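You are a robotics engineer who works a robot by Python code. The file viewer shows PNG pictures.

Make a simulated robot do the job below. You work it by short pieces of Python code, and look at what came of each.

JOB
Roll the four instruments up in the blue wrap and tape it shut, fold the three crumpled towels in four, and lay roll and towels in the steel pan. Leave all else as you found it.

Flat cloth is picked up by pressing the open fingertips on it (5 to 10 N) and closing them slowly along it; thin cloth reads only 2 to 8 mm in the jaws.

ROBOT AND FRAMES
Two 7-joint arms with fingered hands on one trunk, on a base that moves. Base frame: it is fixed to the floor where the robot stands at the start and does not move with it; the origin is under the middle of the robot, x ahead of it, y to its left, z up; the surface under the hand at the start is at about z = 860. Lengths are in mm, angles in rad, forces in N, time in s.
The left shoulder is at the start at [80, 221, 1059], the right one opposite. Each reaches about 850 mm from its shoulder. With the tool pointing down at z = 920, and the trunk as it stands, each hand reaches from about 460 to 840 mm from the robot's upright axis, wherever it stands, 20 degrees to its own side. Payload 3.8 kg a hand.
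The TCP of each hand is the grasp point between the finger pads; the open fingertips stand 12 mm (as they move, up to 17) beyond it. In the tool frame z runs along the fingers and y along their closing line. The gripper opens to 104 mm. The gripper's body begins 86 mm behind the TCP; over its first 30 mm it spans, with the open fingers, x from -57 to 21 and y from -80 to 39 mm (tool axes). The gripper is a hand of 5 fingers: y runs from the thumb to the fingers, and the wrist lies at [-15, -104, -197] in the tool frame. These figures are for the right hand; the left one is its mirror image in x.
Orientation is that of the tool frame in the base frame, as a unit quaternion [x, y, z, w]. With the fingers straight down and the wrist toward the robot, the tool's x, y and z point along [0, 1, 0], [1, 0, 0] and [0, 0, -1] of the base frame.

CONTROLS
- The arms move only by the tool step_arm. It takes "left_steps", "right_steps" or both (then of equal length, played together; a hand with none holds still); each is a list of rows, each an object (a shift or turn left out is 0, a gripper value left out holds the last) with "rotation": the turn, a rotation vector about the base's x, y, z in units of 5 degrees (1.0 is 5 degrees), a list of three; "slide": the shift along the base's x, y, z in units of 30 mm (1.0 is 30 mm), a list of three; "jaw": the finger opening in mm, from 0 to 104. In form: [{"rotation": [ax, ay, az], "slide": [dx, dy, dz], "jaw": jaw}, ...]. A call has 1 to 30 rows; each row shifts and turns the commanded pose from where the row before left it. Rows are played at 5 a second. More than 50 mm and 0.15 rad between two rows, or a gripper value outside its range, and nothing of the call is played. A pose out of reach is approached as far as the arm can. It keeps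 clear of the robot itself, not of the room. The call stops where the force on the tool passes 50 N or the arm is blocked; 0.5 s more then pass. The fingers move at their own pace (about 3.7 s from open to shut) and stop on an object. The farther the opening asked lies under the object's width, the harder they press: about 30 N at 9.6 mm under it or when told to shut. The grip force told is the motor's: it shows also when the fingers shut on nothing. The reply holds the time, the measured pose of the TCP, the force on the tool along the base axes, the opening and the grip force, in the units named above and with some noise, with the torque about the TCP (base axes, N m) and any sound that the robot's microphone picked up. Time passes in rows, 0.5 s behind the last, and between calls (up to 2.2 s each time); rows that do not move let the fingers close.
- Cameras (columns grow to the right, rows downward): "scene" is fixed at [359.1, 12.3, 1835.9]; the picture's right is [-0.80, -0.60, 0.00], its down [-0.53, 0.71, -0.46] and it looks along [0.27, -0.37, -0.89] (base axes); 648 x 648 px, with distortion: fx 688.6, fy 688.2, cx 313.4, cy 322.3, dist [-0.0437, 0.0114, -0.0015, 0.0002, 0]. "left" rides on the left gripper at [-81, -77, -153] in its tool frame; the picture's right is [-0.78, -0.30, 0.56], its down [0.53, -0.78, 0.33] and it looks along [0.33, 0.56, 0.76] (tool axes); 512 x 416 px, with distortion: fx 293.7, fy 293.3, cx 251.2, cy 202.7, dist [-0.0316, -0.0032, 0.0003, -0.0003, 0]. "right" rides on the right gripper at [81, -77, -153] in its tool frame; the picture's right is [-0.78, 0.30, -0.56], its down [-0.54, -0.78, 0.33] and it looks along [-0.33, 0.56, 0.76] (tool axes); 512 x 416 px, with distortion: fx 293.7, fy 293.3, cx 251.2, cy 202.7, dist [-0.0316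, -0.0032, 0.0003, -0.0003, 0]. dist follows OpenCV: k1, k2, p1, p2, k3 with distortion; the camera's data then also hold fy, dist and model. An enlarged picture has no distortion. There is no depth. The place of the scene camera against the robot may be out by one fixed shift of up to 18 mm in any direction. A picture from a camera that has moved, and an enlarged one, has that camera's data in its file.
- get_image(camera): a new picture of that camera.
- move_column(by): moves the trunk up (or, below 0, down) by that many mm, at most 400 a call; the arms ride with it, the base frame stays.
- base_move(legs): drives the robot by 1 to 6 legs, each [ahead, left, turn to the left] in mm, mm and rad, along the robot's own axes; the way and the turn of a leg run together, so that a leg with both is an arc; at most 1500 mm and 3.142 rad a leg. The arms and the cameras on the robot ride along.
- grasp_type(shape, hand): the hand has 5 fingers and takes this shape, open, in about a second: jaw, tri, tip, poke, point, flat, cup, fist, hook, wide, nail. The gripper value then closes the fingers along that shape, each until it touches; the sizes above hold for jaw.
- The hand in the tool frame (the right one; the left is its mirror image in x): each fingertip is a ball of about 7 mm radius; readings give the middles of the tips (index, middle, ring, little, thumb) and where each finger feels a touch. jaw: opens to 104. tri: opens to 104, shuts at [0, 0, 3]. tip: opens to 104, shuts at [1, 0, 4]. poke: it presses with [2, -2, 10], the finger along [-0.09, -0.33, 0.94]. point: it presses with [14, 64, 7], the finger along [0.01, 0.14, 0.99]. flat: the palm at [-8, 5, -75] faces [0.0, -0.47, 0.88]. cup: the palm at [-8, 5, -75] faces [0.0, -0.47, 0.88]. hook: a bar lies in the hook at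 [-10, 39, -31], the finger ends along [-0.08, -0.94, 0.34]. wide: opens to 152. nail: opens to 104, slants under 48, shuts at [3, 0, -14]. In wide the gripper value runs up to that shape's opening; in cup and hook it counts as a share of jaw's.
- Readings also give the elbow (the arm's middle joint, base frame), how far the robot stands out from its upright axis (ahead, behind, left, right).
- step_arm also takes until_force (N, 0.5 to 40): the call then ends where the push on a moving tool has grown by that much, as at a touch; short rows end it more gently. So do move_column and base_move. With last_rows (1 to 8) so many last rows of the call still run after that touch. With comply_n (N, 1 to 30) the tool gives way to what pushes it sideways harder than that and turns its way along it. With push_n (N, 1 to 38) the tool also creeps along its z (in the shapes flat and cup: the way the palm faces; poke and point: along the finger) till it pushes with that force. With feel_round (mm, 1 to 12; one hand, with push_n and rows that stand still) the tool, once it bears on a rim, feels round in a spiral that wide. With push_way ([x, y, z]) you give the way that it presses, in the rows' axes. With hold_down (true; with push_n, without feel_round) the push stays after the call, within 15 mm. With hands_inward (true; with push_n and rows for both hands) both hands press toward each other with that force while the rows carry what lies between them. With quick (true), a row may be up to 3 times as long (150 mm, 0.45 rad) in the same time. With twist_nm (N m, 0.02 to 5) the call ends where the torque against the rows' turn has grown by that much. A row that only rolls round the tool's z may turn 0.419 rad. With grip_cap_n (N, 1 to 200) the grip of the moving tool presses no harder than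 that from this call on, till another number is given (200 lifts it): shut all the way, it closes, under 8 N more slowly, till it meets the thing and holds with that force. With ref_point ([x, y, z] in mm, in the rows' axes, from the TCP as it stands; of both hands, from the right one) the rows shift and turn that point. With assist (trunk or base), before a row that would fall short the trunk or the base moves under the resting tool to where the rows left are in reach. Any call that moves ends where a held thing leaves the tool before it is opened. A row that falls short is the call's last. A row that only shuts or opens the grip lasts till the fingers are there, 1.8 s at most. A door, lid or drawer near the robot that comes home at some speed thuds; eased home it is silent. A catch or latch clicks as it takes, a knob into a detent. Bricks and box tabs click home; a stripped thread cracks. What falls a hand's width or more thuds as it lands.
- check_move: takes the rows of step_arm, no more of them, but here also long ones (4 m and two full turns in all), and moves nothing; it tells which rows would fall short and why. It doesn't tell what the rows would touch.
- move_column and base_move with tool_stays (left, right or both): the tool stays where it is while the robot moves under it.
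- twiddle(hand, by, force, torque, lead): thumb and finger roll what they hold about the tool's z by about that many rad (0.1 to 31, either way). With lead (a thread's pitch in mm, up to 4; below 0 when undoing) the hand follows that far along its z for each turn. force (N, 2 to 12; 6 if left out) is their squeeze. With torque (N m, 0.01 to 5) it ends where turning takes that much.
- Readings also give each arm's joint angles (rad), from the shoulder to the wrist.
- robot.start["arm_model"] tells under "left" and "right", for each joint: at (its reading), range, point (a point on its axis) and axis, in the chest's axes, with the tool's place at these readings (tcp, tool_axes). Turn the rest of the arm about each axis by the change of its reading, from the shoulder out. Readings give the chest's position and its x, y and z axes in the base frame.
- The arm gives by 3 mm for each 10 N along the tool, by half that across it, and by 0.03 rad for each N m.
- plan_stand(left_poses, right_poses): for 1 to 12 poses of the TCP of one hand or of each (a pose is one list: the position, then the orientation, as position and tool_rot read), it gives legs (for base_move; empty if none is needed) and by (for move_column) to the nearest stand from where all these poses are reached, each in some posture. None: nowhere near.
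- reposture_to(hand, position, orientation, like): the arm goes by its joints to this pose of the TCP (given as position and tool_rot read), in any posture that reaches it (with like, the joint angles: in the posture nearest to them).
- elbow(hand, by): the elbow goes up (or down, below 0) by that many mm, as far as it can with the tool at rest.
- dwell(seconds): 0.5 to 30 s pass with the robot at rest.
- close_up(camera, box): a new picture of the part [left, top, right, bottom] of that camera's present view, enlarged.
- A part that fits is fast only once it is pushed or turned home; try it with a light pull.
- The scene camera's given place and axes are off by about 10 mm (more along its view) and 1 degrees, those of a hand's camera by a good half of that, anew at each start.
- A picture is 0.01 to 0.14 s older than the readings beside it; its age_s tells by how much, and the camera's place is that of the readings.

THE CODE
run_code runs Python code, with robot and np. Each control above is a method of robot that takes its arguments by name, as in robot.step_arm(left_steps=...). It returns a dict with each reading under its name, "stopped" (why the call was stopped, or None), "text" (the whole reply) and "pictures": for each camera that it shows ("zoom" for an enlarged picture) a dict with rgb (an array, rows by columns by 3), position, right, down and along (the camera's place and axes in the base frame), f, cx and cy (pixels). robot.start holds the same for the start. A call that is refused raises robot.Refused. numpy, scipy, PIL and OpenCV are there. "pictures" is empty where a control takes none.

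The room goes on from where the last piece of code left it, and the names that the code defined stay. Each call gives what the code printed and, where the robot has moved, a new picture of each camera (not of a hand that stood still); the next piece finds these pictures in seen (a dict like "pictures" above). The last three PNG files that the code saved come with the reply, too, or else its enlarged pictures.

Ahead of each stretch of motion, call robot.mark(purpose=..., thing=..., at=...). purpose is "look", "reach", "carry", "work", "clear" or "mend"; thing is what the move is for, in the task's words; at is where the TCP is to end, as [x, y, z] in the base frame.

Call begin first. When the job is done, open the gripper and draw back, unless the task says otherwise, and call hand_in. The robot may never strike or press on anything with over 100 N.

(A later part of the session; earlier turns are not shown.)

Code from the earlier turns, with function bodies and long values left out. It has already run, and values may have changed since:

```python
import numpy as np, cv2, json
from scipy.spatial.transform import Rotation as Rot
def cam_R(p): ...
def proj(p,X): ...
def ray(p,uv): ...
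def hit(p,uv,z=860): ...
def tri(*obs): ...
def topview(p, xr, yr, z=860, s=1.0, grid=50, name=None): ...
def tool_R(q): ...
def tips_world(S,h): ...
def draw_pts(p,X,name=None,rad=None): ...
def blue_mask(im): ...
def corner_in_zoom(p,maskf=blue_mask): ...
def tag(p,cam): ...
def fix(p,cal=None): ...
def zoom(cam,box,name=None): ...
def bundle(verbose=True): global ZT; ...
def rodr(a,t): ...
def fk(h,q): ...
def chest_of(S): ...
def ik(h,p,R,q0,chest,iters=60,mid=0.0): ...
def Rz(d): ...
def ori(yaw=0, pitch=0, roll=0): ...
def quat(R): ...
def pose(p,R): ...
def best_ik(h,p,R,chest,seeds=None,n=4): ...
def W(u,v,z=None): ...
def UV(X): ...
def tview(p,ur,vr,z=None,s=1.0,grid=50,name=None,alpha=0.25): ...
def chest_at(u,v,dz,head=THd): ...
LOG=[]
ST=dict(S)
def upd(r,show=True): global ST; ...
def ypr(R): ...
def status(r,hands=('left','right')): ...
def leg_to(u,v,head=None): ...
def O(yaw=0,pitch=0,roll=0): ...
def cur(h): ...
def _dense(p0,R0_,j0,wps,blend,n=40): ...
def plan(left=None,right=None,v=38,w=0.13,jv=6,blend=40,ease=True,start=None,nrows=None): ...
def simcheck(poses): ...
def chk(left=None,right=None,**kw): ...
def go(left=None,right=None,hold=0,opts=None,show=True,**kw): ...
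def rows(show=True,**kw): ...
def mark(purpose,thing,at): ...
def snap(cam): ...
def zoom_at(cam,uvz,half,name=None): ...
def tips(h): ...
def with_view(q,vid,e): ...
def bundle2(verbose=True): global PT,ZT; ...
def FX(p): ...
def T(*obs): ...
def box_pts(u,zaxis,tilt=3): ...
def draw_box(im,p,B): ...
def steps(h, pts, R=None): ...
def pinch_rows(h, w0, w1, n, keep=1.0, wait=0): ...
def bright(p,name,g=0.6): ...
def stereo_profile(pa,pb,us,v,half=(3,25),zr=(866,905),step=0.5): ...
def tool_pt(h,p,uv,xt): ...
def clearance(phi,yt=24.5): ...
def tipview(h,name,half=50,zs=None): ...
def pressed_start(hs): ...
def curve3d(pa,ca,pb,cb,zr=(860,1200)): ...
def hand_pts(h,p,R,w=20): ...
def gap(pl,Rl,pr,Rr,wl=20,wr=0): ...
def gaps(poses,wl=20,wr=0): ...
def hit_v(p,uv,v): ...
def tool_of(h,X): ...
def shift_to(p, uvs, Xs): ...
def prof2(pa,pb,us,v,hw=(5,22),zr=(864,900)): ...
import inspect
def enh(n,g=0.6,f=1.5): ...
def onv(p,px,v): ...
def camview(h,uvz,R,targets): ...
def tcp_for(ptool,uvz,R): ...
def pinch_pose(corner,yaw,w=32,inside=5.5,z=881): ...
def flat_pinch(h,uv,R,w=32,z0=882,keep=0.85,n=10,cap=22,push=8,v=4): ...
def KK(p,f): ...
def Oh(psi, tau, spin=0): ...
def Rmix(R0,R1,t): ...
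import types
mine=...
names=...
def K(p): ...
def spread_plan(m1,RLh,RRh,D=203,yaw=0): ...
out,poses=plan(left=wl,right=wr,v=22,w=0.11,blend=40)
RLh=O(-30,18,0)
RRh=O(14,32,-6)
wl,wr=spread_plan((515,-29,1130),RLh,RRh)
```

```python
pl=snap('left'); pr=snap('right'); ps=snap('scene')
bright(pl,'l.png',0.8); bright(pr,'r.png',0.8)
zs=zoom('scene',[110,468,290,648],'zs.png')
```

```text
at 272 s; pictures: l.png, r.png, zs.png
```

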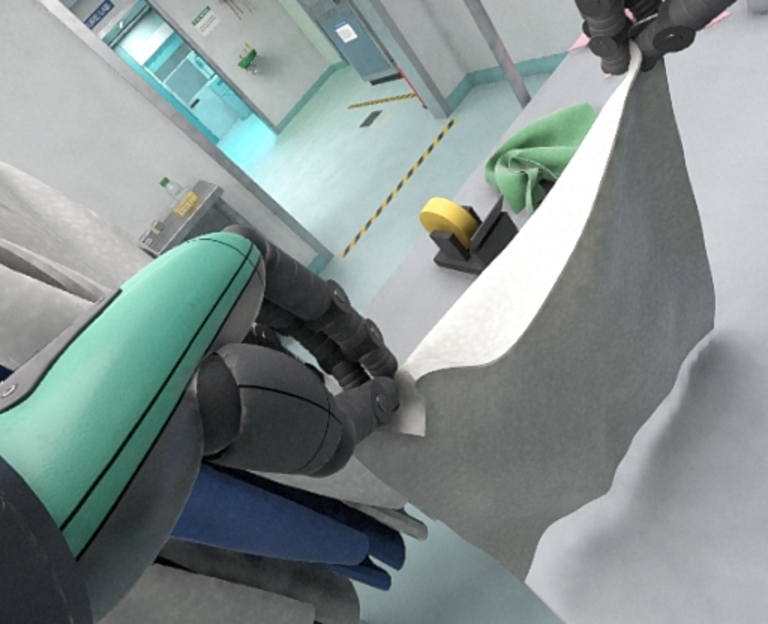

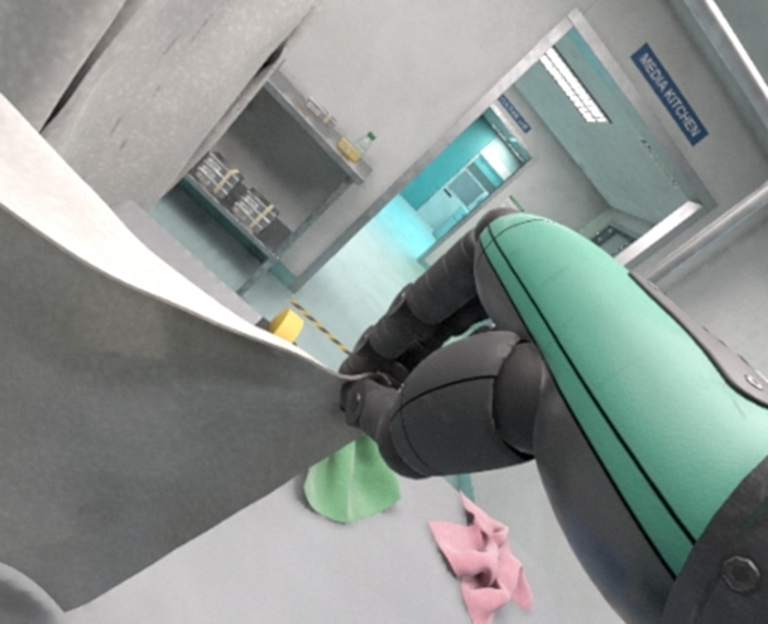

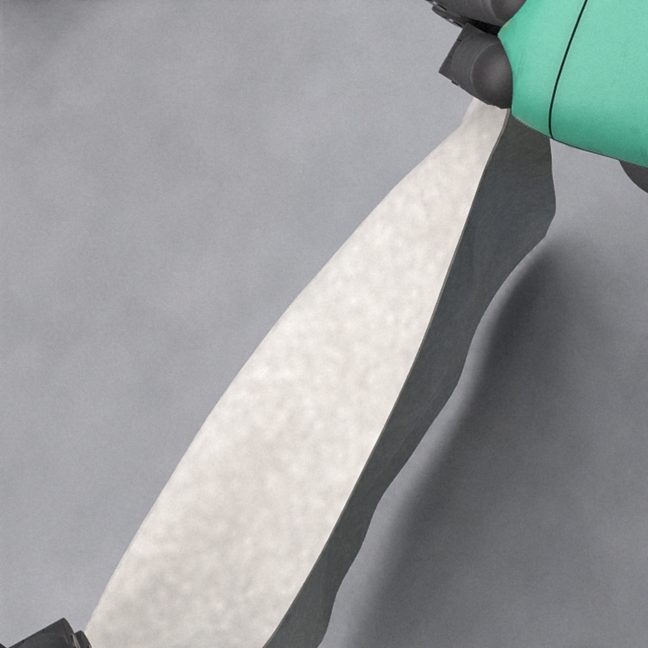

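```python
print('BR',T((pl,K((714,328))),(pr,K((65,611)))),T((zs,(547,236)),(pr,K((65,611)))))
be=[K(p) for p in [(714,328),(690,358),(675,390),(640,430),(610,490),(575,510),(545,530),(525,583)]]
print('bottom',curve3d(zs,[(520,262),(485,312),(462,375),(425,435),(380,500),(350,570),(325,635)],pl,be,zr=(870,960)))
te=[K(p) for p in [(640,60),(620,120),(595,200),(565,265),(530,325),(500,358),(460,368),(420,380)]]
print('top',curve3d(zs,[(495,150),(460,240),(425,340),(385,425),(340,515),(295,600),(266,645)],pl,te,zr=(1000,1180)))
for z in [885,895,905]: print(UV(hit(fix(pl),K((525,583)),z)).round())
```

```text
BR (array([ 522.8, -124.3,  875.2]), array([2.8, 2.8])) (array([ 521.4, -127.3,  871.9]), array([3.1, 3.1]))
bottom [[ 523.1 -115.6  883.     0.1]
 [ 524.1  -93.2  884.     0.1]
 [ 516.9  -69.2  896.     0.1]
 [ 517.   -44.8  894.5    0.2]
 [ 517.7  -18.1  899.     0. ]
 [ 512.5    6.4  905.5    0.1]
 [ 506.8   27.7  912.5    0.1]]
top [[ 504.3 -111.8 1134.     0.3]
 [ 500.   -86.2 1127.5    0.2]
 [ 494.1  -58.7 1121.5    0.3]
 [ 492.3  -34.3 1113.5    0.2]
 [ 490.2   -8.4 1109.5    0.1]
 [ 488.3   15.9 1109.     0.2]
 [ 488.1   29.  1111.     0.3]]
[527. 129. 885.]
[523. 127. 895.]
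[518. 125. 905.]
at 272 s; pictures: none, as the robot has not moved
```

```python
wr=[((556,-133,1110),RRh),((612,-133,1058),RRh),((662,-133,1004),O(14,34,-6))]
wl=[((556,78,1090),RLh),((612,79,1037),O(-33,16,0)),((662,79,983),O(-35,14,0))]
chk(left=wl,right=wr,v=15,w=0.1,blend=20)
mark('work','white towel',(662,-133,1004))
r=go(left=wl,right=wr,v=15,w=0.1,blend=20,hold=2)
zs=zoom_at('scene',(600,-20,880),175,'zs.png')
pl=snap('left'); pr=snap('right'); bright(pl,'l.png',0.8); bright(pr,'r.png',0.8)
```

```text
sim left err 0.0 margin 0.42 q [ 1.01  0.99 -1.2   1.25  1.88 -0.58 -0.73] elbow [ 231.  221. 1226.]
 sim right err 0.0 margin 0.49 q [ 0.79  0.09 -1.16  1.32 -0.39 -0.95  1.17] elbow [ 286. -449. 1118.]
 rows 15
every row is in reach
left fingertips at the last pose, as now bent (base frame): [[661.0, 126.0, 981.0], [666.0, 140.0, 981.0], [669.0, 158.0, 984.0], [676.0, 172.0, 996.0], [650.0, 136.0, 981.0]]
right fingertips at the last pose, as now bent (base frame): [[677.0, -72.0, 1005.0], [679.0, -85.0, 1006.0], [678.0, -102.0, 1007.0], [676.0, -116.0, 1019.0], [668.0, -78.0, 1002.0]]
t 275.7 stopped: None
  left uvz [662.   79.3 982.6] ypr [-35.   14.3   0.1] F [0.4, -0.6, -0.4] w 2.3 gf 22.5 q [ 1.4   1.   -1.82  1.25  2.38 -0.4  -0.96]
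  right uvz [ 661.4 -132.4 1004.1] ypr [13.9 33.4 -5.6] F [0.0, 0.6, -0.7] w 0.0 gf 18.1 q [ 0.82  0.1  -1.18  1.32 -0.36 -0.96  1.19]
  extra {'left_mean force': [0.42, -0.49, -0.29], 'right_mean force': [0.3, 0.66, -0.82], "left joints allow a turn about the tool's z of": [0.873, -0.175], "right joints allow a turn about the tool's z of": [0.873, -1.047]}
at 276 s; pictures: scene, right, left, zs.png, l.png, r.png
```

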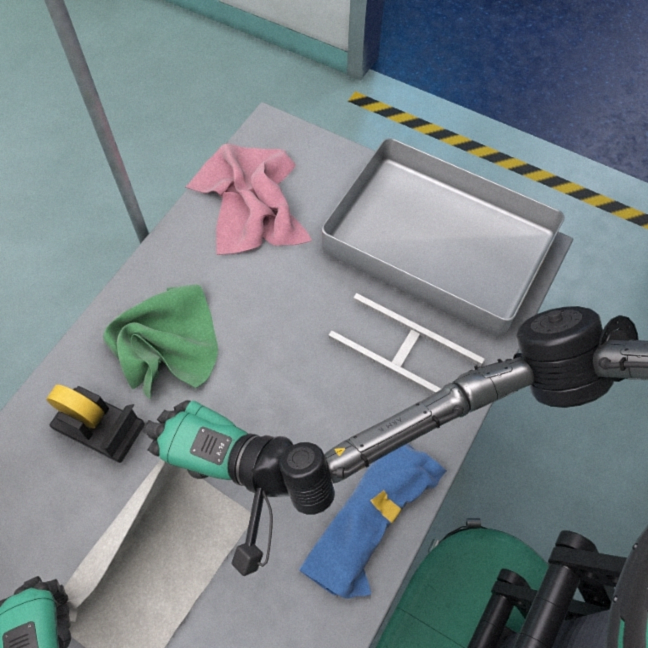

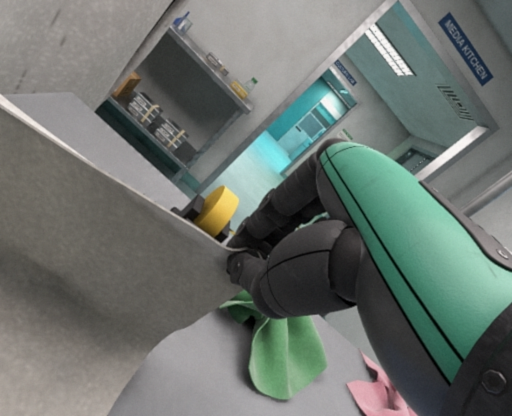

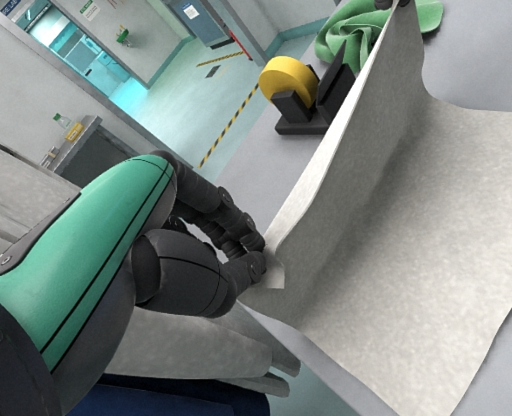

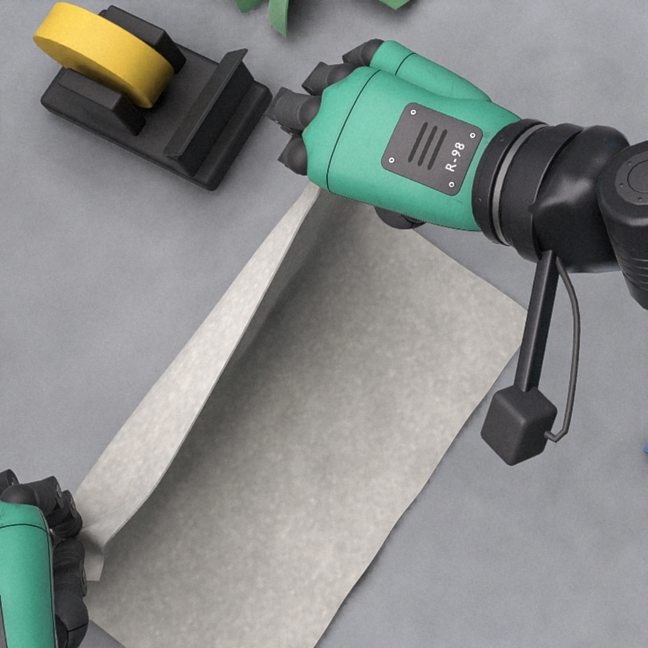

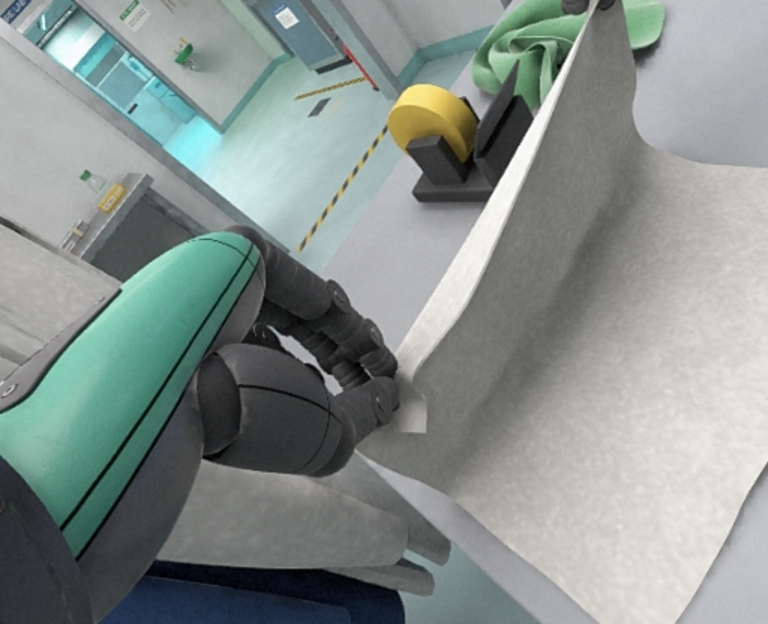

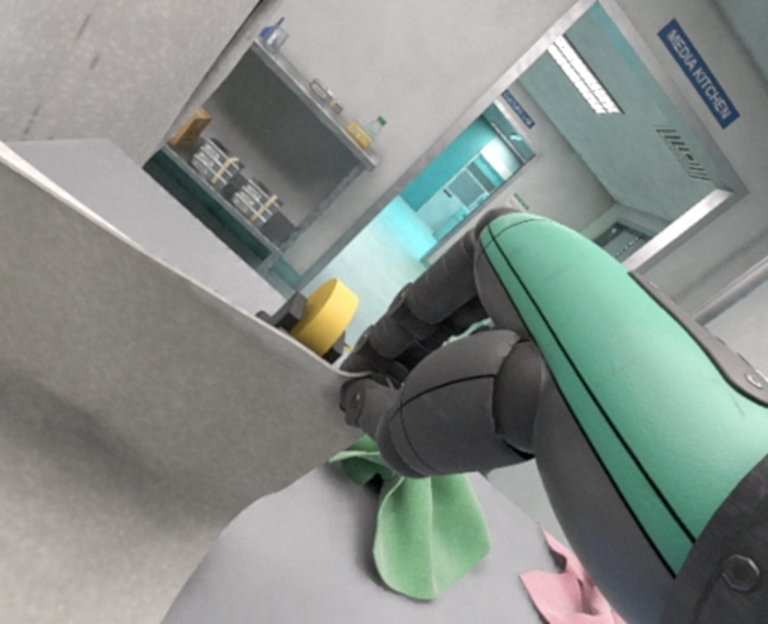

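```python
def H(p,px,z=868.5): return UV(hit(fix(p),px,z))[:2].round(1)
print('scene near edge',[H(zs,p) for p in [(520,348),(470,420),(420,490),(370,565),(316,646)]])
print('scene right edge',[H(zs,p) for p in [(525,309),(470,268),(415,231)]],'left edge',[H(zs,p) for p in [(95,625),(122,646)]])
print('left cam left edge',[H(pl,K(p)) for p in [(598,622),(520,555),(450,497)]],'near',[H(pl,K(p)) for p in [(678,622),(720,555),(767,468)]],'right',[H(pl,K(p)) for p in [(767,167),(700,163)]])
print('table left edge',[H(pl,K(p),866.5) for p in [(535,622),(440,535)]])
```

```text
scene near edge [array([ 544.2, -127.7]), array([546.3, -80. ]), array([548.9, -34.9]), array([550. ,  10.5]), array([551.1,  57.7])]
scene right edge [array([ 554.1, -147.6]), array([ 595.1, -150.7]), array([ 635.7, -151.9])] left edge [array([658.8, 111. ]), array([639.7, 111.4])]
left cam left edge [array([582.5, 111.2]), array([626. , 110.6]), array([678.2, 111. ])] near [array([558.1,  90.6]), array([556. ,  58.3]), array([554.8,  16.4])] right [array([ 609.7, -147.9]), array([ 645.8, -150.3])]
table left edge [array([605.1, 130.7]), array([671.9, 132.1])]
at 276 s; pictures: none, as the robot has not moved
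```

```python
RRf=O(14,34,-4); RLf=O(-45,6,0)
wr=[((640,-132,980),RRf),((598,-132,944),RRf),((564,-132,904),RRf),((557,-132,888),RRf)]
wl=[((651,77.5,962),O(-38,12,0)),((622,77,935),O(-41,9,0)),((596,76.5,901),RLf),((590,76.5,887),RLf)]
chk(left=wl,right=wr,v=[14,14,12,6],w=0.1,blend=20)
mark('work','white towel',(557,-132,888))
r=go(left=wl,right=wr,v=[14,14,12,6],w=0.1,blend=20,hold=1)
zl=zoom_at('left',(580,80,872),60,'zl.png'); enh('zl.png',0.9)
zr=zoom_at('right',(556,-130,876),50,'zr.png'); enh('zr.png',0.8)
```

```text
sim left err 0.0 margin 0.61 q [ 0.71  0.95 -1.    1.25  1.79 -0.69 -0.93] elbow [ 205.  216. 1183.]
 sim right err 0.0 margin 0.51 q [ 0.48  0.15 -1.23  1.39 -0.76 -0.93  1.43] elbow [ 213. -464. 1062.]
 rows 15
every row is in reach
left fingertips at the last pose, as now bent (base frame): [[587.0, 116.0, 884.0], [595.0, 129.0, 884.0], [601.0, 146.0, 888.0], [612.0, 157.0, 900.0], [578.0, 128.0, 886.0]]
right fingertips at the last pose, as now bent (base frame): [[572.0, -80.0, 889.0], [575.0, -94.0, 890.0], [574.0, -111.0, 890.0], [573.0, -125.0, 902.0], [564.0, -87.0, 886.0]]
t 279.3 stopped: None
  left uvz [589.9  76.4 887.6] ypr [-45.3   6.   -0.2] F [0.2, -0.3, -0.1] w 2.3 gf 22.1 q [ 1.24  1.   -1.82  1.25  2.4  -0.47 -1.18]
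  right uvz [ 556.4 -132.1  887.9] ypr [13.6 34.2 -4. ] F [0.1, 0.4, -0.6] w 0.0 gf 17.6 q [ 0.56  0.17 -1.34  1.4  -0.7  -0.99  1.49]
  extra {"left joints allow a turn about the tool's z of": [0.873, -0.349], "right joints allow a turn about the tool's z of": [0.698, -1.745]}
at 279 s; pictures: scene, right, left, zl.png, zr.png
```

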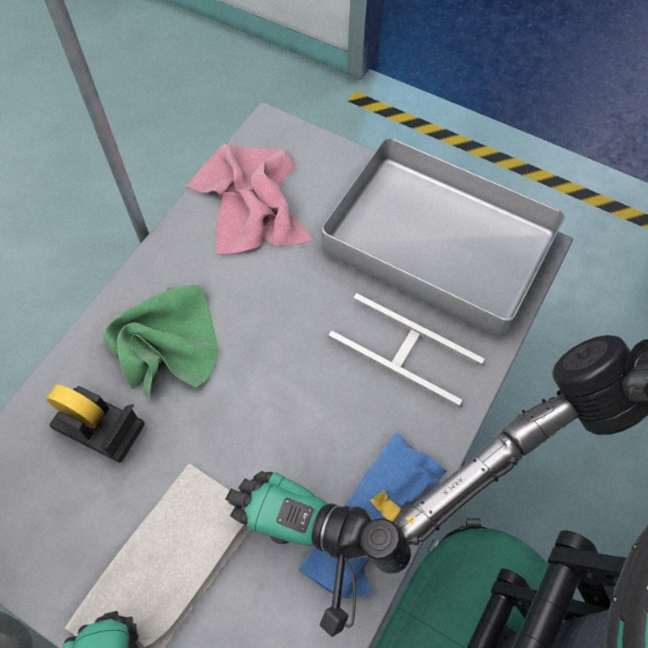

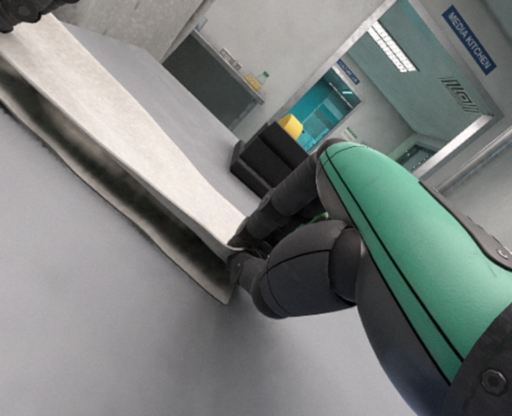

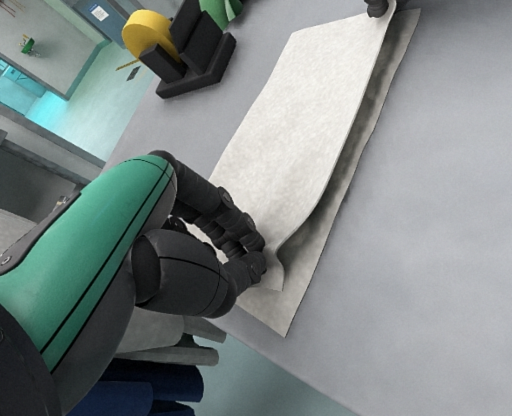

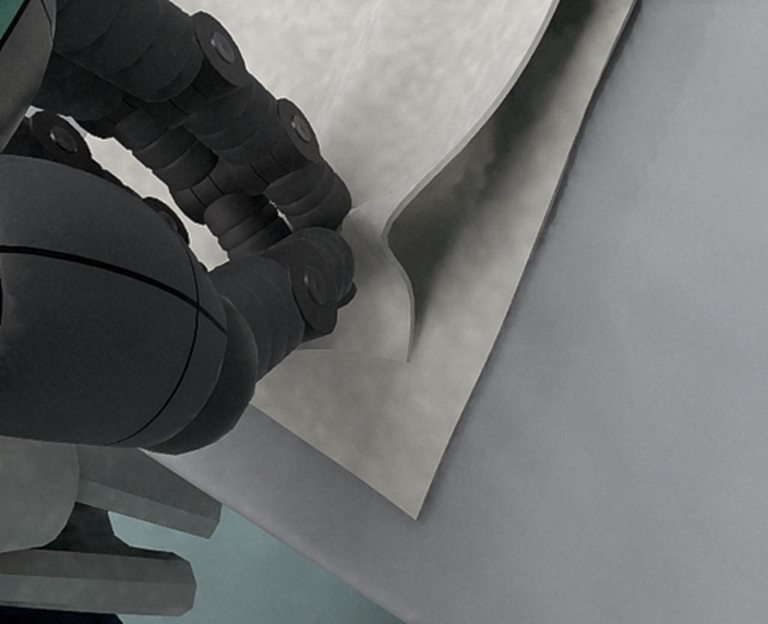

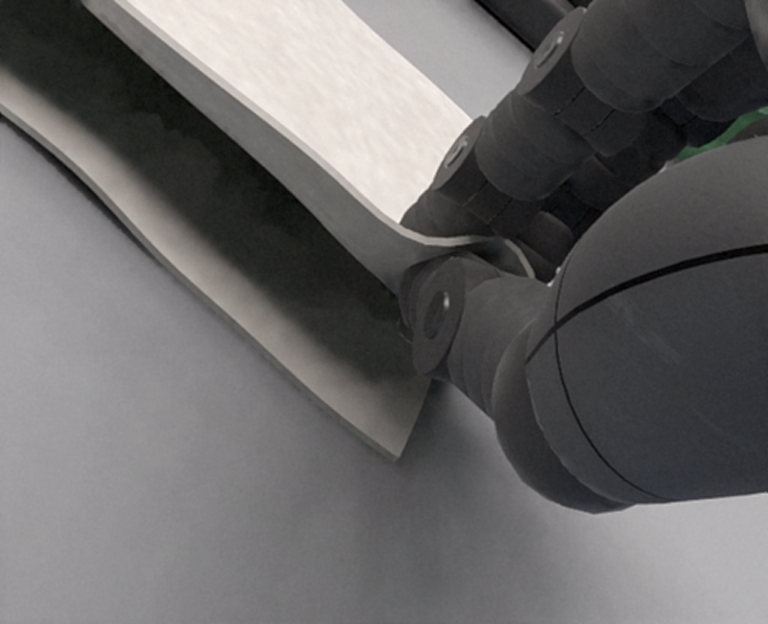

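```python
print('BL',H(zl,K((417,519))),'edge pts',H(zl,K((640,0))),H(zl,K((250,405))))
print('top tip L',[H(zl,K((408,361)),z) for z in (870,874,878)])
print('BR',H(zr,K((399,458)),868.5),'near edge',H(zr,K((150,250)),868.5))
zs=zoom_at('scene',(610,-20,875),165,'zs.png'); tview(zs,(500,720),(-190,150),z=872,s=2.6,grid=20,name='tw.png',alpha=0.15)
```

```text
BL [559.4 111.7] edge pts [551.6   7. ] [604.9 108.6]
top tip L [array([571.5,  87.3]), array([569. ,  87.2]), array([566.4,  87.1])]
BR [ 537.9 -143.4] near edge [539.1 -94.6]
at 279 s; pictures: zs.png, tw.png
```

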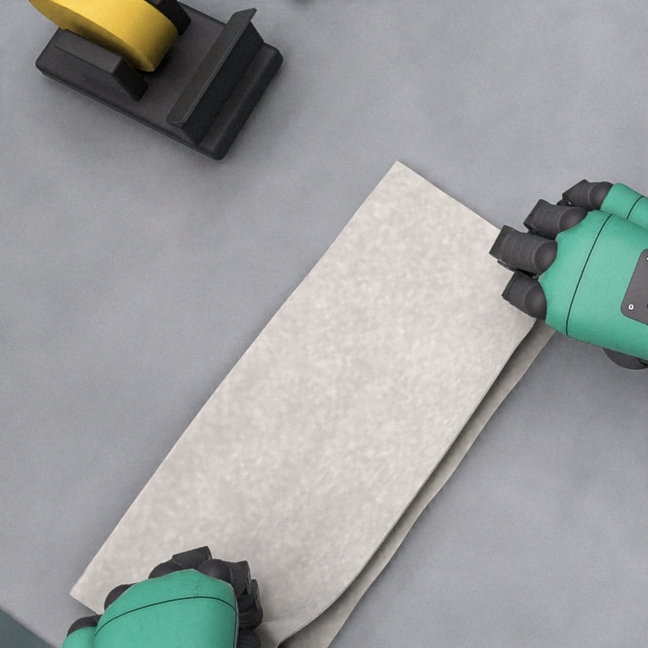

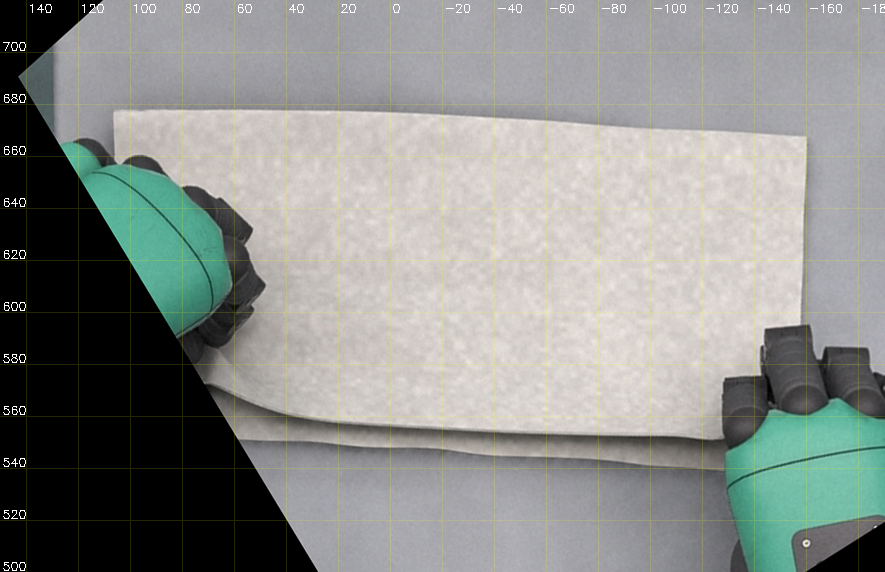

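```python
dL=np.array([np.cos(np.radians(-45)),np.sin(np.radians(-45)),0]); Lq=np.array([589,78.5,883.0]); Rq=np.array([552,-129.5,884.5])
ptsL=[(Lq+[0,0,2],None),(Lq,None)]; ptsR=[(Rq+[2,-1,2],None),(Rq,None)]
for w in [8,14,20,26]:
    ptsL.append((Lq-dL*(w-2)/2,w))
for w in [6,12,18,20]:
    ptsR.append((Rq+[0.4*w*0.8,0,0.5*w*0.56],w))
ptsL+=[(ptsL[-1][0],None),(ptsL[-1][0]+[0,0,5],None),(ptsL[-1][0]+[-2,2,15],None),(ptsL[-1][0]+[-6,4,30],None),(ptsL[-1][0]+[-12,6,45],None)]
e=np.array(ptsR[-1][0]); ptsR+=[(e+[-4,-2,0],None),(e+[-14,-6,2],None),(e+[-24,-12,8],None),(e+[-32,-20,20],None),(e+[-36,-28,35],None)]
mark('clear','white towel',ptsR[-1][0])
r=rows(left_steps=steps('left',ptsL),right_steps=steps('right',ptsR))
zs=zoom_at('scene',(610,-20,875),165,'zs.png'); zl=zoom_at('left',(580,70,872),70,'zl.png'); enh('zl.png',0.9)
```

```text
t 281.9 stopped: None
  left uvz [568.4  92.7 927.6] ypr [-45.4   5.9   0. ] F [0.3, -0.1, -0.1] w 26.5 gf 0.1 q [ 1.38  1.14 -1.9   1.43  2.33 -0.48 -1.08]
  right uvz [ 522.8 -157.7  926. ] ypr [13.7 34.2 -4.1] F [-0.3, -0.4, -0.5] w 20.3 gf 0.0 q [ 0.51  0.31 -1.31  1.69 -0.66 -1.09  1.38]
  extra {"left joints allow a turn about the tool's z of": [1.396, -0.175], "right joints allow a turn about the tool's z of": [1.222, -1.745]}
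at 282 s; pictures: scene, right, left, zs.png, zl.png
```

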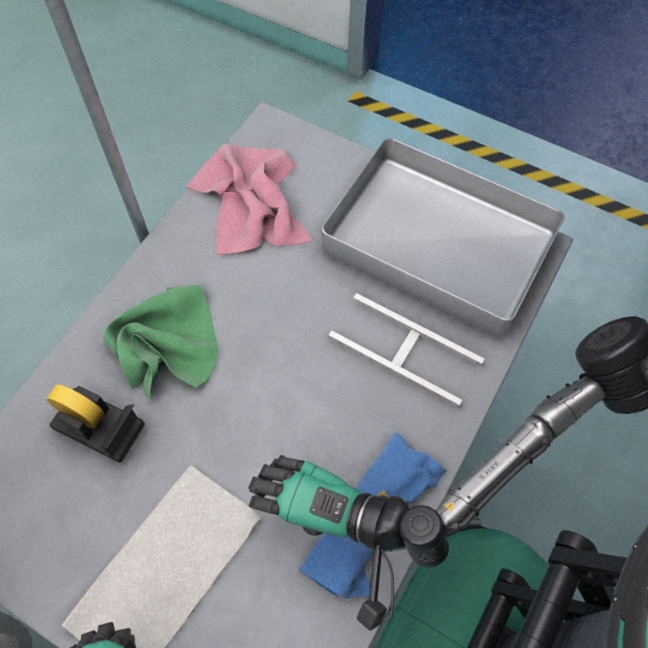

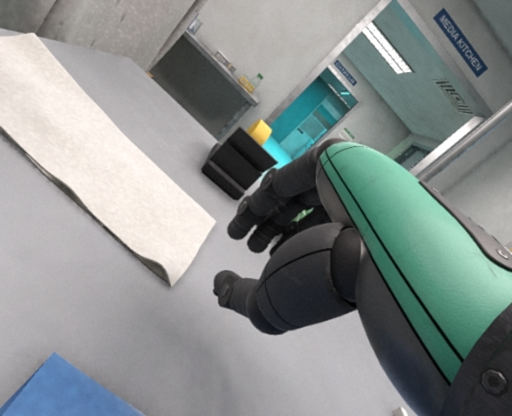

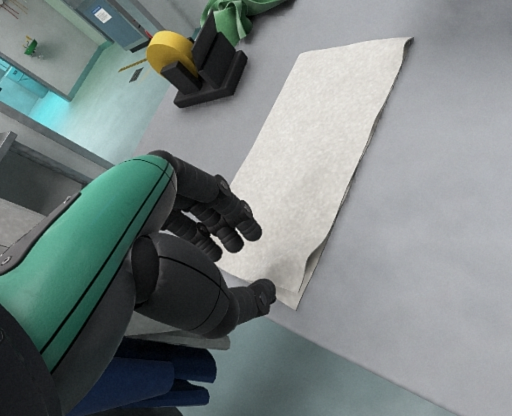

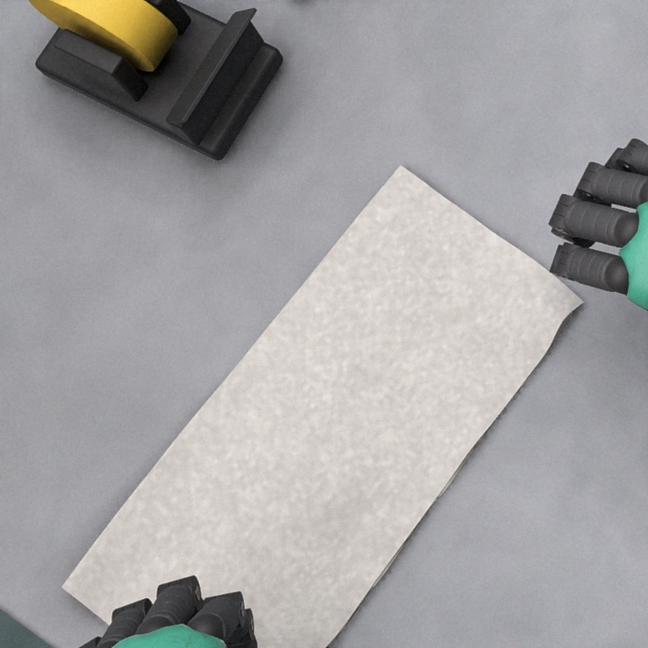

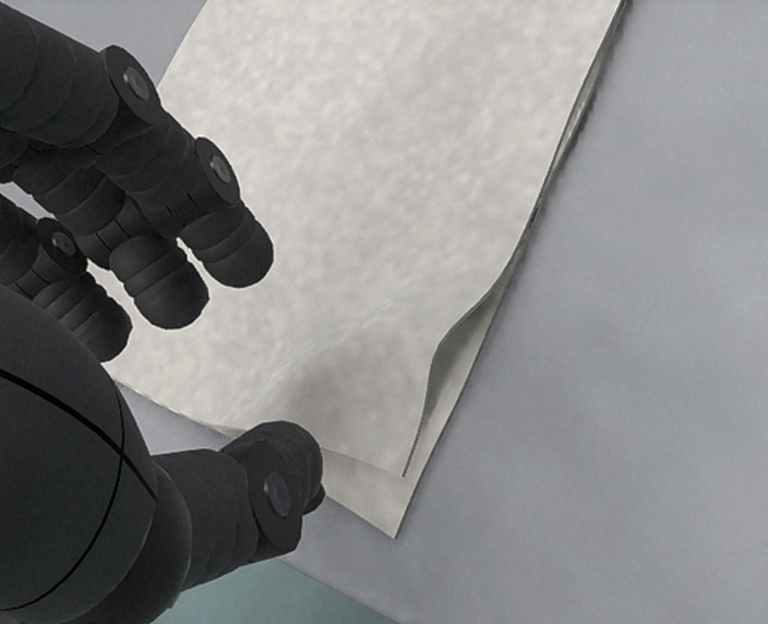

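```python
for k_,v_ in ST.items():
    if not k_.startswith(('left','right','text')): print(k_,v_)
print([ (L_.get('t'),L_.get('robot stands out')) for L_ in LOG[:3]])
for k_,v_ in robot.start.items():
    if not k_.startswith(('left','right','text','pictures','arm_model')): print('START',k_,v_)
zs=zoom('scene',[380,440,648,648],'zs.png'); enh('zs.png',0.55,1.3)
tview(zs,(470,720),(-190,150),z=872,s=2,grid=20)
def qp(uvz,R): return [float(x) for x in W(*uvz)]+[float(x) for x in Rot.from_matrix(R).as_quat()]
print(robot.plan_stand(left_poses=[qp((603,-125,880),O(-91,4,0)),qp((606,-20,985),O(-91,20,0)),qp((612,66,890),O(-91,40,0)),qp((612,105,920),O(-91,40,0))]))
```

```text
stopped None
t 281.9
trunk travel left (down, up) [-388.0, 69.0]
robot x, y, heading [79.2, -223.1, 0.085]
stands out [570.0, 390.0, 540.0, 350.0]
chest position [51.1, -225.1, 1317.5]
chest axes [[0.9961, 0.087, -0.0137], [-0.087, 0.9962, 0.0001], [0.0137, 0.0011, 0.9999]]
pictures {'scene': {'position': array([ 359.1,   12.3, 1835.9]), 'right': array([-0.8014, -0.5982,  0.    ]), 'down': array([-0.5321,  0.7129, -0.4567]), 'along': array([ 0.2732, -0.366 , -0.8896]), 'f': 688.6, 'cx': 313.4, 'cy': 322.3, 'fy': 688.2, 'dist': array([-0.0437,  0.0114, -0.0015,  0.0002,  0.    ]), 'model': 'radial', 'age_s': 0.019, 'rgb': array([[[132, 157, 156],
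        [126, 155, 152],
        [123, 152, 148],
        ...,
        [ 57,  68,  98],
        [ 58,  69,  99],
        [ 63,  74, 107]],

       [[128, 154, 152],
        [128, 156, 152],
        [125, 152, 148],
        ...,
        [ 62,  71, 101],
        [ 59,  68, 100],
        [ 55,  66,  99]],

       [[129, 155, 152],
        [128, 155, 150],
        [127, 153, 151],
        ...,
        [ 65,  73, 105],
        [ 61,  69, 103],
        [ 53,  63,  96]],

       ...,

       [[ 78,  79,  78],
        [ 81,  82,  80],
        [ 84,  84,  84],
        ...,
        [ 99, 163, 146],
        [ 98, 162, 145],
        [ 99, 162, 147]],

       [[ 79,  81,  80],
        [ 78,  78,  78],
        [ 83,  84,  84],
        ...,
        [100, 164, 147],
        [ 98, 163, 146],
        [ 99, 164, 146]],

       [[ 82,  84,  83],
        [ 80,  81,  81],
        [ 81,  82,  83],
        ...,
        [ 99, 161, 147],
        [ 96, 159, 145],
        [ 99, 163, 146]]], shape=(648, 648, 3), dtype=uint8), 'cam': 'scene'}, 'right': {'position': array([ 263. , -344.8, 1313.7]), 'right': array([ 0.2941, -0.7748,  0.5596]), 'down': array([-0.7748, -0.5361, -0.3352]), 'along': array([ 0.5597, -0.335 , -0.7579]), 'f': 293.7, 'cx': 251.2, 'cy': 202.7, 'fy': 293.3, 'dist': array([-0.0316, -0.0032,  0.0003, -0.0003,  0.    ]), 'model': 'radial', 'age_s': 0.043, 'rgb': array([[[193, 188, 190],
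        [192, 187, 189],
        [193, 188, 190],
        ...,
        [158, 159, 155],
        [158, 159, 154],
        [160, 163, 156]],

       [[190, 187, 188],
        [192, 188, 190],
        [192, 189, 189],
        ...,
        [157, 158, 155],
        [160, 162, 157],
        [161, 162, 157]],

       [[190, 187, 187],
        [192, 187, 189],
        [193, 188, 189],
        ...,
        [159, 160, 156],
        [163, 164, 160],
        [163, 163, 159]],

       ...,

       [[112, 130, 133],
        [112, 130, 134],
        [115, 134, 136],
        ...,
        [ 35,  38,  40],
        [ 37,  40,  42],
        [ 38,  39,  40]],

       [[112, 131, 133],
        [114, 132, 134],
        [114, 132, 135],
        ...,
        [ 35,  37,  39],
        [ 37,  39,  41],
        [ 38,  40,  40]],

       [[114, 131, 133],
        [115, 133, 134],
        [114, 132, 134],
        ...,
        [ 34,  37,  40],
        [ 39,  41,  43],
        [ 37,  42,  41]]], shape=(416, 512, 3), dtype=uint8), 'cam': 'right'}, 'left': {'position': array([ 517.2,  -98.4, 1287.4]), 'right': array([-0.2956, -0.7753, -0.5582]), 'down': array([-0.7719,  0.5381, -0.3385]), 'along': array([ 0.5627,  0.3309, -0.7576]), 'f': 293.7, 'cx': 251.2, 'cy': 202.7, 'fy': 293.3, 'dist': array([-0.0316, -0.0032,  0.0003, -0.0003,  0.    ]), 'model': 'radial', 'age_s': 0.048, 'rgb': array([[[170, 173, 171],
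        [171, 174, 172],
        [170, 173, 170],
        ...,
        [122, 124, 129],
        [126, 127, 131],
        [119, 119, 123]],

       [[173, 175, 174],
        [172, 174, 173],
        [168, 171, 169],
        ...,
        [124, 126, 130],
        [124, 125, 130],
        [131, 132, 137]],

       [[174, 176, 175],
        [173, 175, 172],
        [169, 171, 170],
        ...,
        [160, 162, 167],
        [162, 164, 169],
        [165, 168, 173]],

       ...,

       [[ 30,  30,  34],
        [ 33,  34,  38],
        [ 32,  34,  37],
        ...,
        [101, 148, 207],
        [106, 154, 213],
        [109, 157, 216]],

       [[ 29,  30,  32],
        [ 32,  34,  36],
        [ 28,  31,  33],
        ...,
        [101, 147, 205],
        [102, 150, 209],
        [103, 151, 211]],

       [[ 23,  25,  27],
        [ 27,  28,  32],
        [ 31,  33,  34],
        ...,
        [101, 147, 206],
        [101, 148, 207],
        [105, 150, 209]]], shape=(416, 512, 3), dtype=uint8), 'cam': 'left'}}
arm_model {'left': {'at': [2.20679, 0.20333, -1.26728, 1.23866, 1.24407, -1.70798, 0.96953], 'range': [[-1.15192, 2.96706], [-0.40143, 2.56563], [-2.56563, 2.56563], [0.03491, 2.51327], [-2.86234, 2.86234], [-2.00713, 2.00713], [-3.00197, 3.00197]], 'point': [[39.6, 152.2, 0.2], [39.6, 221.2, 0.2], [108.7, 238.9, 51.2], [269.0, 252.5, 180.6], [316.0, 181.4, 248.6], [368.5, -1.0, 365.8], [411.6, -1.3, 331.7]], 'axis': [[0.0, -1.0, 0.0001], [-0.5942, 0.0001, 0.8043], [-0.7878, -0.2019, -0.5819], [0.6155, -0.2929, -0.7317], [-0.2354, 0.8176, -0.5254], [-0.5147, -0.5635, -0.6462], [-0.7845, 0.0054, 0.6201]], 'slides': [False, False, False, False, False, False, False], 'tcp': [519.4, -17.1, 201.4], 'tool_axes': [[0.0059, 1.0, -0.0013], [0.9674, -0.0054, 0.2533], [0.2533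, -0.0027, -0.9674]]}, 'right': {'at': [0.08412, 1.52367, 1.26973, 1.93278, 1.70641, -2.00695, 0.34715], 'range': [[-1.15192, 2.96706], [-0.40143, 2.56563], [-2.56563, 2.56563], [0.03491, 2.51327], [-2.86234, 2.86234], [-2.00713, 2.00713], [-3.00197, 3.00197]], 'point': [[39.6, -152.0, 0.2], [39.6, -221.0, 0.2], [40.0, -308.5, -3.9], [47.1, -514.0, 15.4], [70.5, -509.4, 121.8], [115.0, -439.9, 329.0], [158.1, -440.0, 294.8]], 'axis': [[0.0, -1.0, 0.0001], [-0.9964, 0.0, -0.0843], [0.0039, -0.9989, -0.0469], [-0.9766, -0.0139, 0.2146], [0.1997, 0.3117, 0.929], [0.2111, -0.9395, 0.2699], [0.783, -0.0028, -0.6221]], 'slides': [False, False, False, False, False, False, False], 'tcp': [265.6, -425.6, 164.2], 'tool_axes': [[0.0006, 1.0, -0.0038], [0.968, 0.0004, 0.2509], [0.2509, -0.0038, -0.968]]}}
stopped in row 5 (right hand) the force on the tool changed by as much as was asked; the commanded pose now lies on the row's line, as far along as the tool got
stopped in row 6 (right hand) the force on the tool changed by as much as was asked; the commanded pose now lies on the row's line, as far along as the tool got
stopped in row 9 (left hand) the held thing left the tool; the commanded pose is now the measured one
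stopped in row 3 (right hand) the held thing left the tool; the commanded pose is now the measured one
stopped in row 4 (left hand) the held thing left the tool; the commanded pose is now the measured one
stopped in row 9 (right hand) the force on the tool changed by as much as was asked; the commanded pose now lies on the row's line, as far along as the tool got
stopped in row 7 (right hand) the held thing left the tool; the commanded pose is now the measured one
stopped in row 6 (left hand) the force on the tool changed by as much as was asked; the commanded pose now lies on the row's line, as far along as the tool got
[(5.7, None), (9.8, None), (12.7, None)]
START stopped None
START t 0.0
START trunk travel left (down, up) [-147.0, 309.0]
START robot x, y, heading [1.4, 0.2, -0.001]
START stands out [670.0, 320.0, 330.0, 570.0]
START chest position [42.0, -0.1, 1068.5]
START chest axes [[0.9689, 0.0001, -0.2474], [0.0, 1.0, 0.0001], [0.2474, -0.0001, 0.9689]]
{'stopped': None, 'text': 'legs: [[150.0, 0.0, 0.0]]\nby: -200.0', 'legs': [[150.0, 0.0, 0.0]], 'by': -200.0, 'pictures': {}}
at 282 s; pictures: scene, zs.png
```

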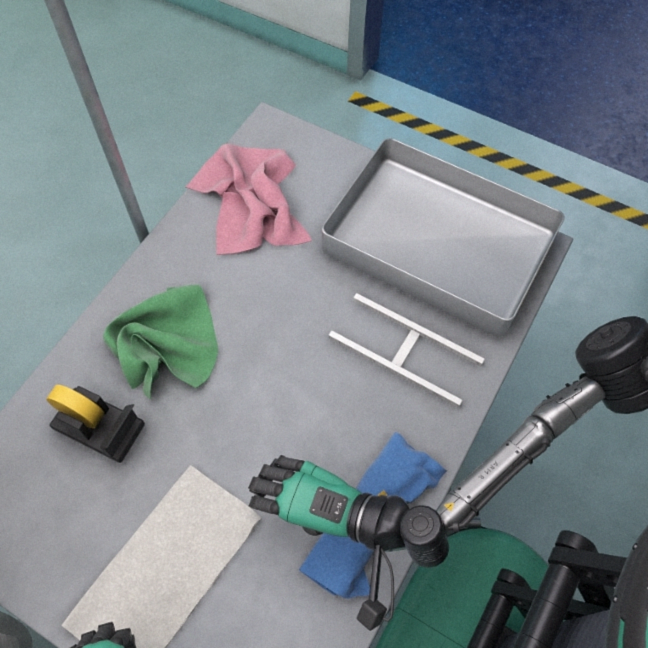

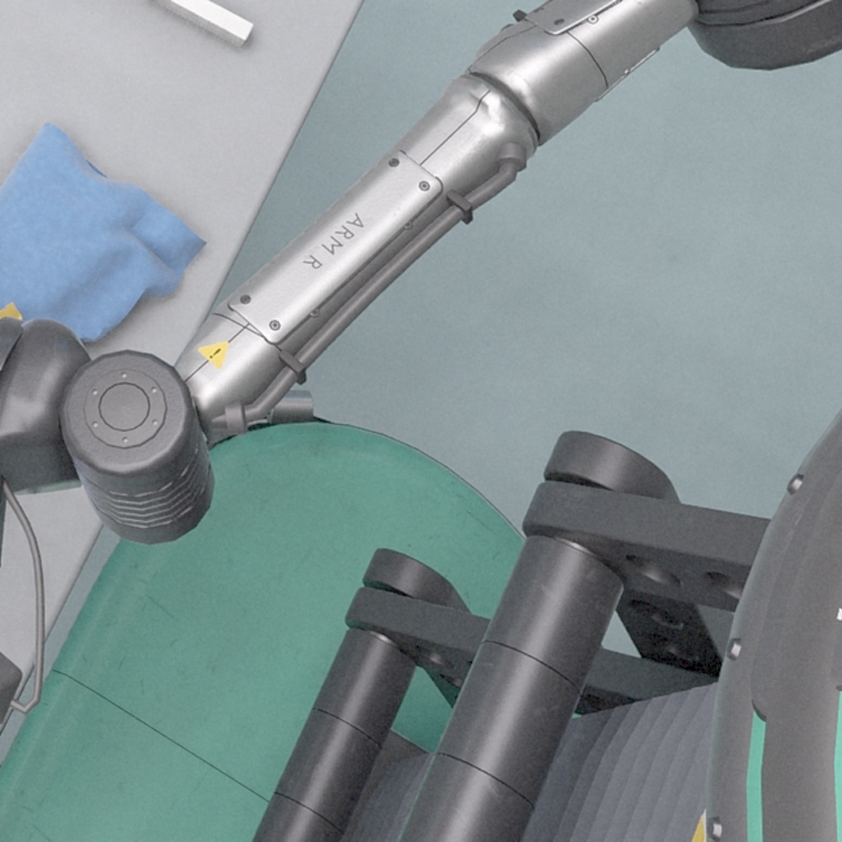

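```python
for z_ in [700,800,900,1000]: print('upper',z_,UV(hit(fix(zs),KK((490,620),1.3),z_)).round(),UV(hit(fix(zs),KK((565,435),1.3),z_)).round())
for z_ in [350,450,550]: print('lower',z_,UV(hit(fix(zs),KK((315,705),1.3),z_)).round(),UV(hit(fix(zs),KK((380,550),1.3),z_)).round())
ch=chest_of(ST); print(ch)
```

```text
upper 700 [ 133. -300.  700.] [ 134. -405.  700.]
upper 800 [ 153. -275.  800.] [ 154. -371.  800.]
upper 900 [ 173. -250.  900.] [ 174. -337.  900.]
upper 1000 [ 192. -225. 1000.] [ 194. -303. 1000.]
lower 350 [ 140. -280.  350.] [ 143. -390.  350.]
lower 450 [ 154. -263.  450.] [ 157. -365.  450.]
lower 550 [ 169. -245.  550.] [ 172. -340.  550.]
(array([  51.1, -225.1, 1317.5]), array([[ 0.99611402, -0.0870044 ,  0.01367851],
       [ 0.08699755,  0.99620792,  0.00109616],
       [-0.01372201,  0.0000981 ,  0.99990584]]))
at 282 s; pictures: none, as the robot has not moved
```

```python
mark('reach','white towel',(603,-125,893))
r=upd(robot.base_move(legs=[leg_to(135,-232)],tool_stays='both'))
r=upd(robot.move_column(by=-80,tool_stays='both'))
print(UV(np.r_[ST['robot x, y, heading'][:2],0]),ST['robot x, y, heading'],UV(ST['chest position']),ST['chest axes'])
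zs=zoom_at('scene',(610,-40,875),165); tview(zs,(500,720),(-190,150),z=871,s=2.6,grid=20,name='tw.png',alpha=0.15)
```

```text
t 284.2 stopped: None
  left uvz [567.5  93.1 928.4] ypr [-45.4   5.9   0. ] F [0.2, 0.1, -0.4] w 26.5 gf 0.1 q [ 1.38  1.37 -1.95  1.72  2.16 -0.4  -0.99]
  right uvz [ 521.6 -157.3  925.6] ypr [13.9 34.4 -4.4] F [0.0, 0.1, -0.9] w 20.3 gf 0.1 q [ 0.42  0.35 -1.41  1.85 -0.78 -1.24  1.4 ]
t 286.0 stopped: None
  left uvz [568.7  93.  928.8] ypr [-45.4   5.8   0.1] F [0.1, 0.3, -0.1] w 26.5 gf 0.0 q [ 1.65  1.54 -1.94  1.91  1.95 -0.59 -0.73]
  right uvz [ 522.5 -157.5  926.4] ypr [13.8 34.5 -4.5] F [0.2, 0.0, -0.6] w 20.3 gf 0.1 q [ 0.48  0.35 -1.35  2.09 -0.68 -1.39  1.18]
[ 131.82644862 -232.54211972    0.        ] [151.4, -220.3, 0.086] [ 119.50721049 -231.07366064 1237.        ] [[0.9943, 0.0881, -0.0594], [-0.0882, 0.9961, -0.0001], [0.0591, 0.0053, 0.9982]]
at 286 s; pictures: scene, tw.png
```

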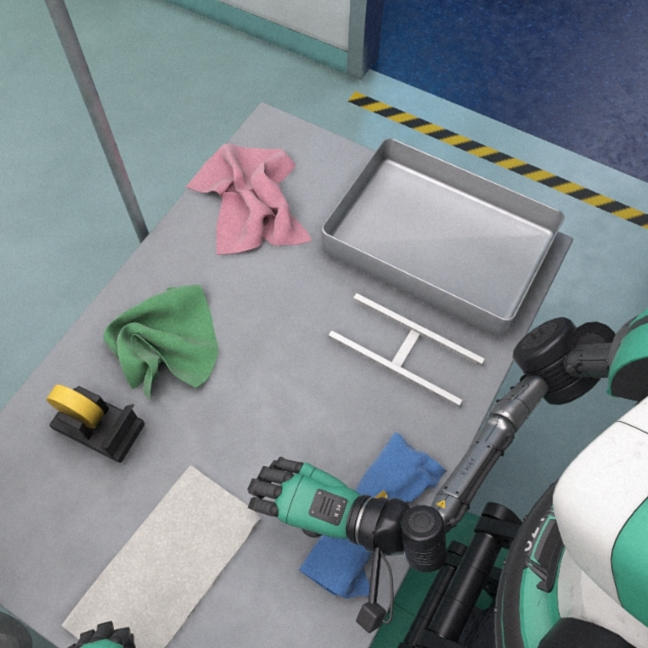

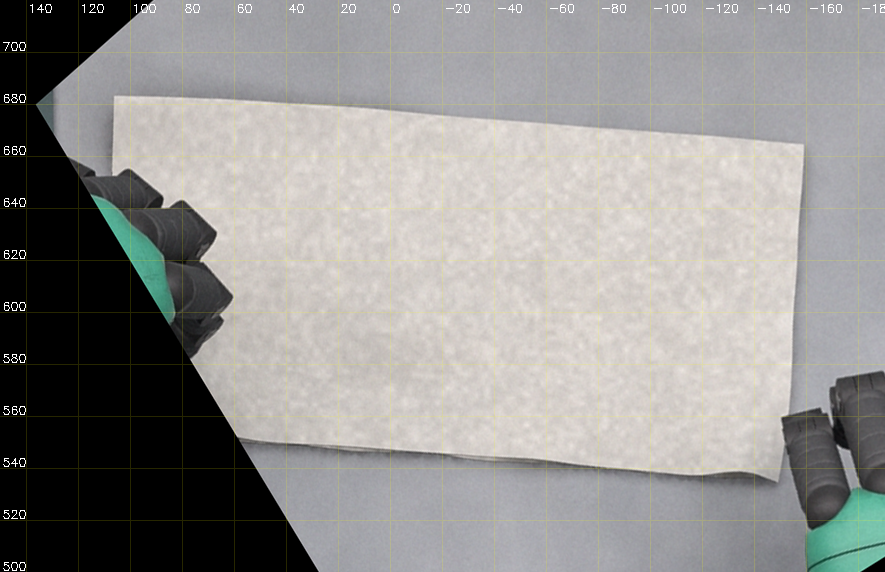

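```python
R2f=O(-94,3.5,0)
wl=[((590,10,935),O(-75,5,0),36),((606,-117.5,897),R2f,40)]
wr=[((540,-260,965),O(-15,22,25),35),((570,-345,980),Oh(20,32),46)]
out,poses=plan(left=wl,right=wr,v=28,w=0.12); print(gaps(poses,40,40)); chk(left=wl,right=wr,v=28,w=0.12)
mark('reach','white towel',(606,-117.5,897))
r=go(left=wl,right=wr,v=28,w=0.12,hold=1)
p=tipview('left','tv.png',half=75,zs=871)
```

```text
[182, 186, 196, 199, 203, 207, 207, 200, 191, 183, 176, 169, 161, 155, 149, 147]
 sim left err 0.0 margin 0.62 q [ 1.08  0.79 -1.22  1.51  1.83 -1.13 -1.14] elbow [ 356.  178. 1124.]
 sim right err 0.0 margin 0.13 q [-0.19  0.11 -0.57  2.32 -0.91 -1.28  2.04] elbow [ 111. -468.  946.]
 rows 15
every row is in reach
left fingertips at the last pose, as now bent (base frame): [[607.0, -85.0, 894.0], [624.0, -85.0, 895.0], [641.0, -85.0, 898.0], [657.0, -86.0, 910.0], [613.0, -44.0, 892.0]]
right fingertips at the last pose, as now bent (base frame): [[610.0, -307.0, 982.0], [602.0, -311.0, 967.0], [591.0, -316.0, 955.0], [576.0, -326.0, 950.0], [592.0, -277.0, 977.0]]
t 289.6 stopped: None
  left uvz [ 605.5 -117.4  895.8] ypr [-94.    3.7   0.1] F [-0.2, 0.0, 0.0] w 39.8 gf 0.0 q [ 1.48  0.81 -1.79  1.51  2.2  -0.9  -1.27]
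  right uvz [ 569.2 -344.6  978.5] ypr [-69.9   0.2  58.1] F [-0.2, -0.2, -1.2] w 45.2 gf 0.2 q [ 0.06  0.42 -0.76  2.32 -0.74 -1.55  2.3 ]
  extra {"left joints allow a turn about the tool's z of": [2.094, -0.524], "right joints allow a turn about the tool's z of": [1.047, -2.618]}
at 290 s; pictures: scene, right, left, tv.png
```

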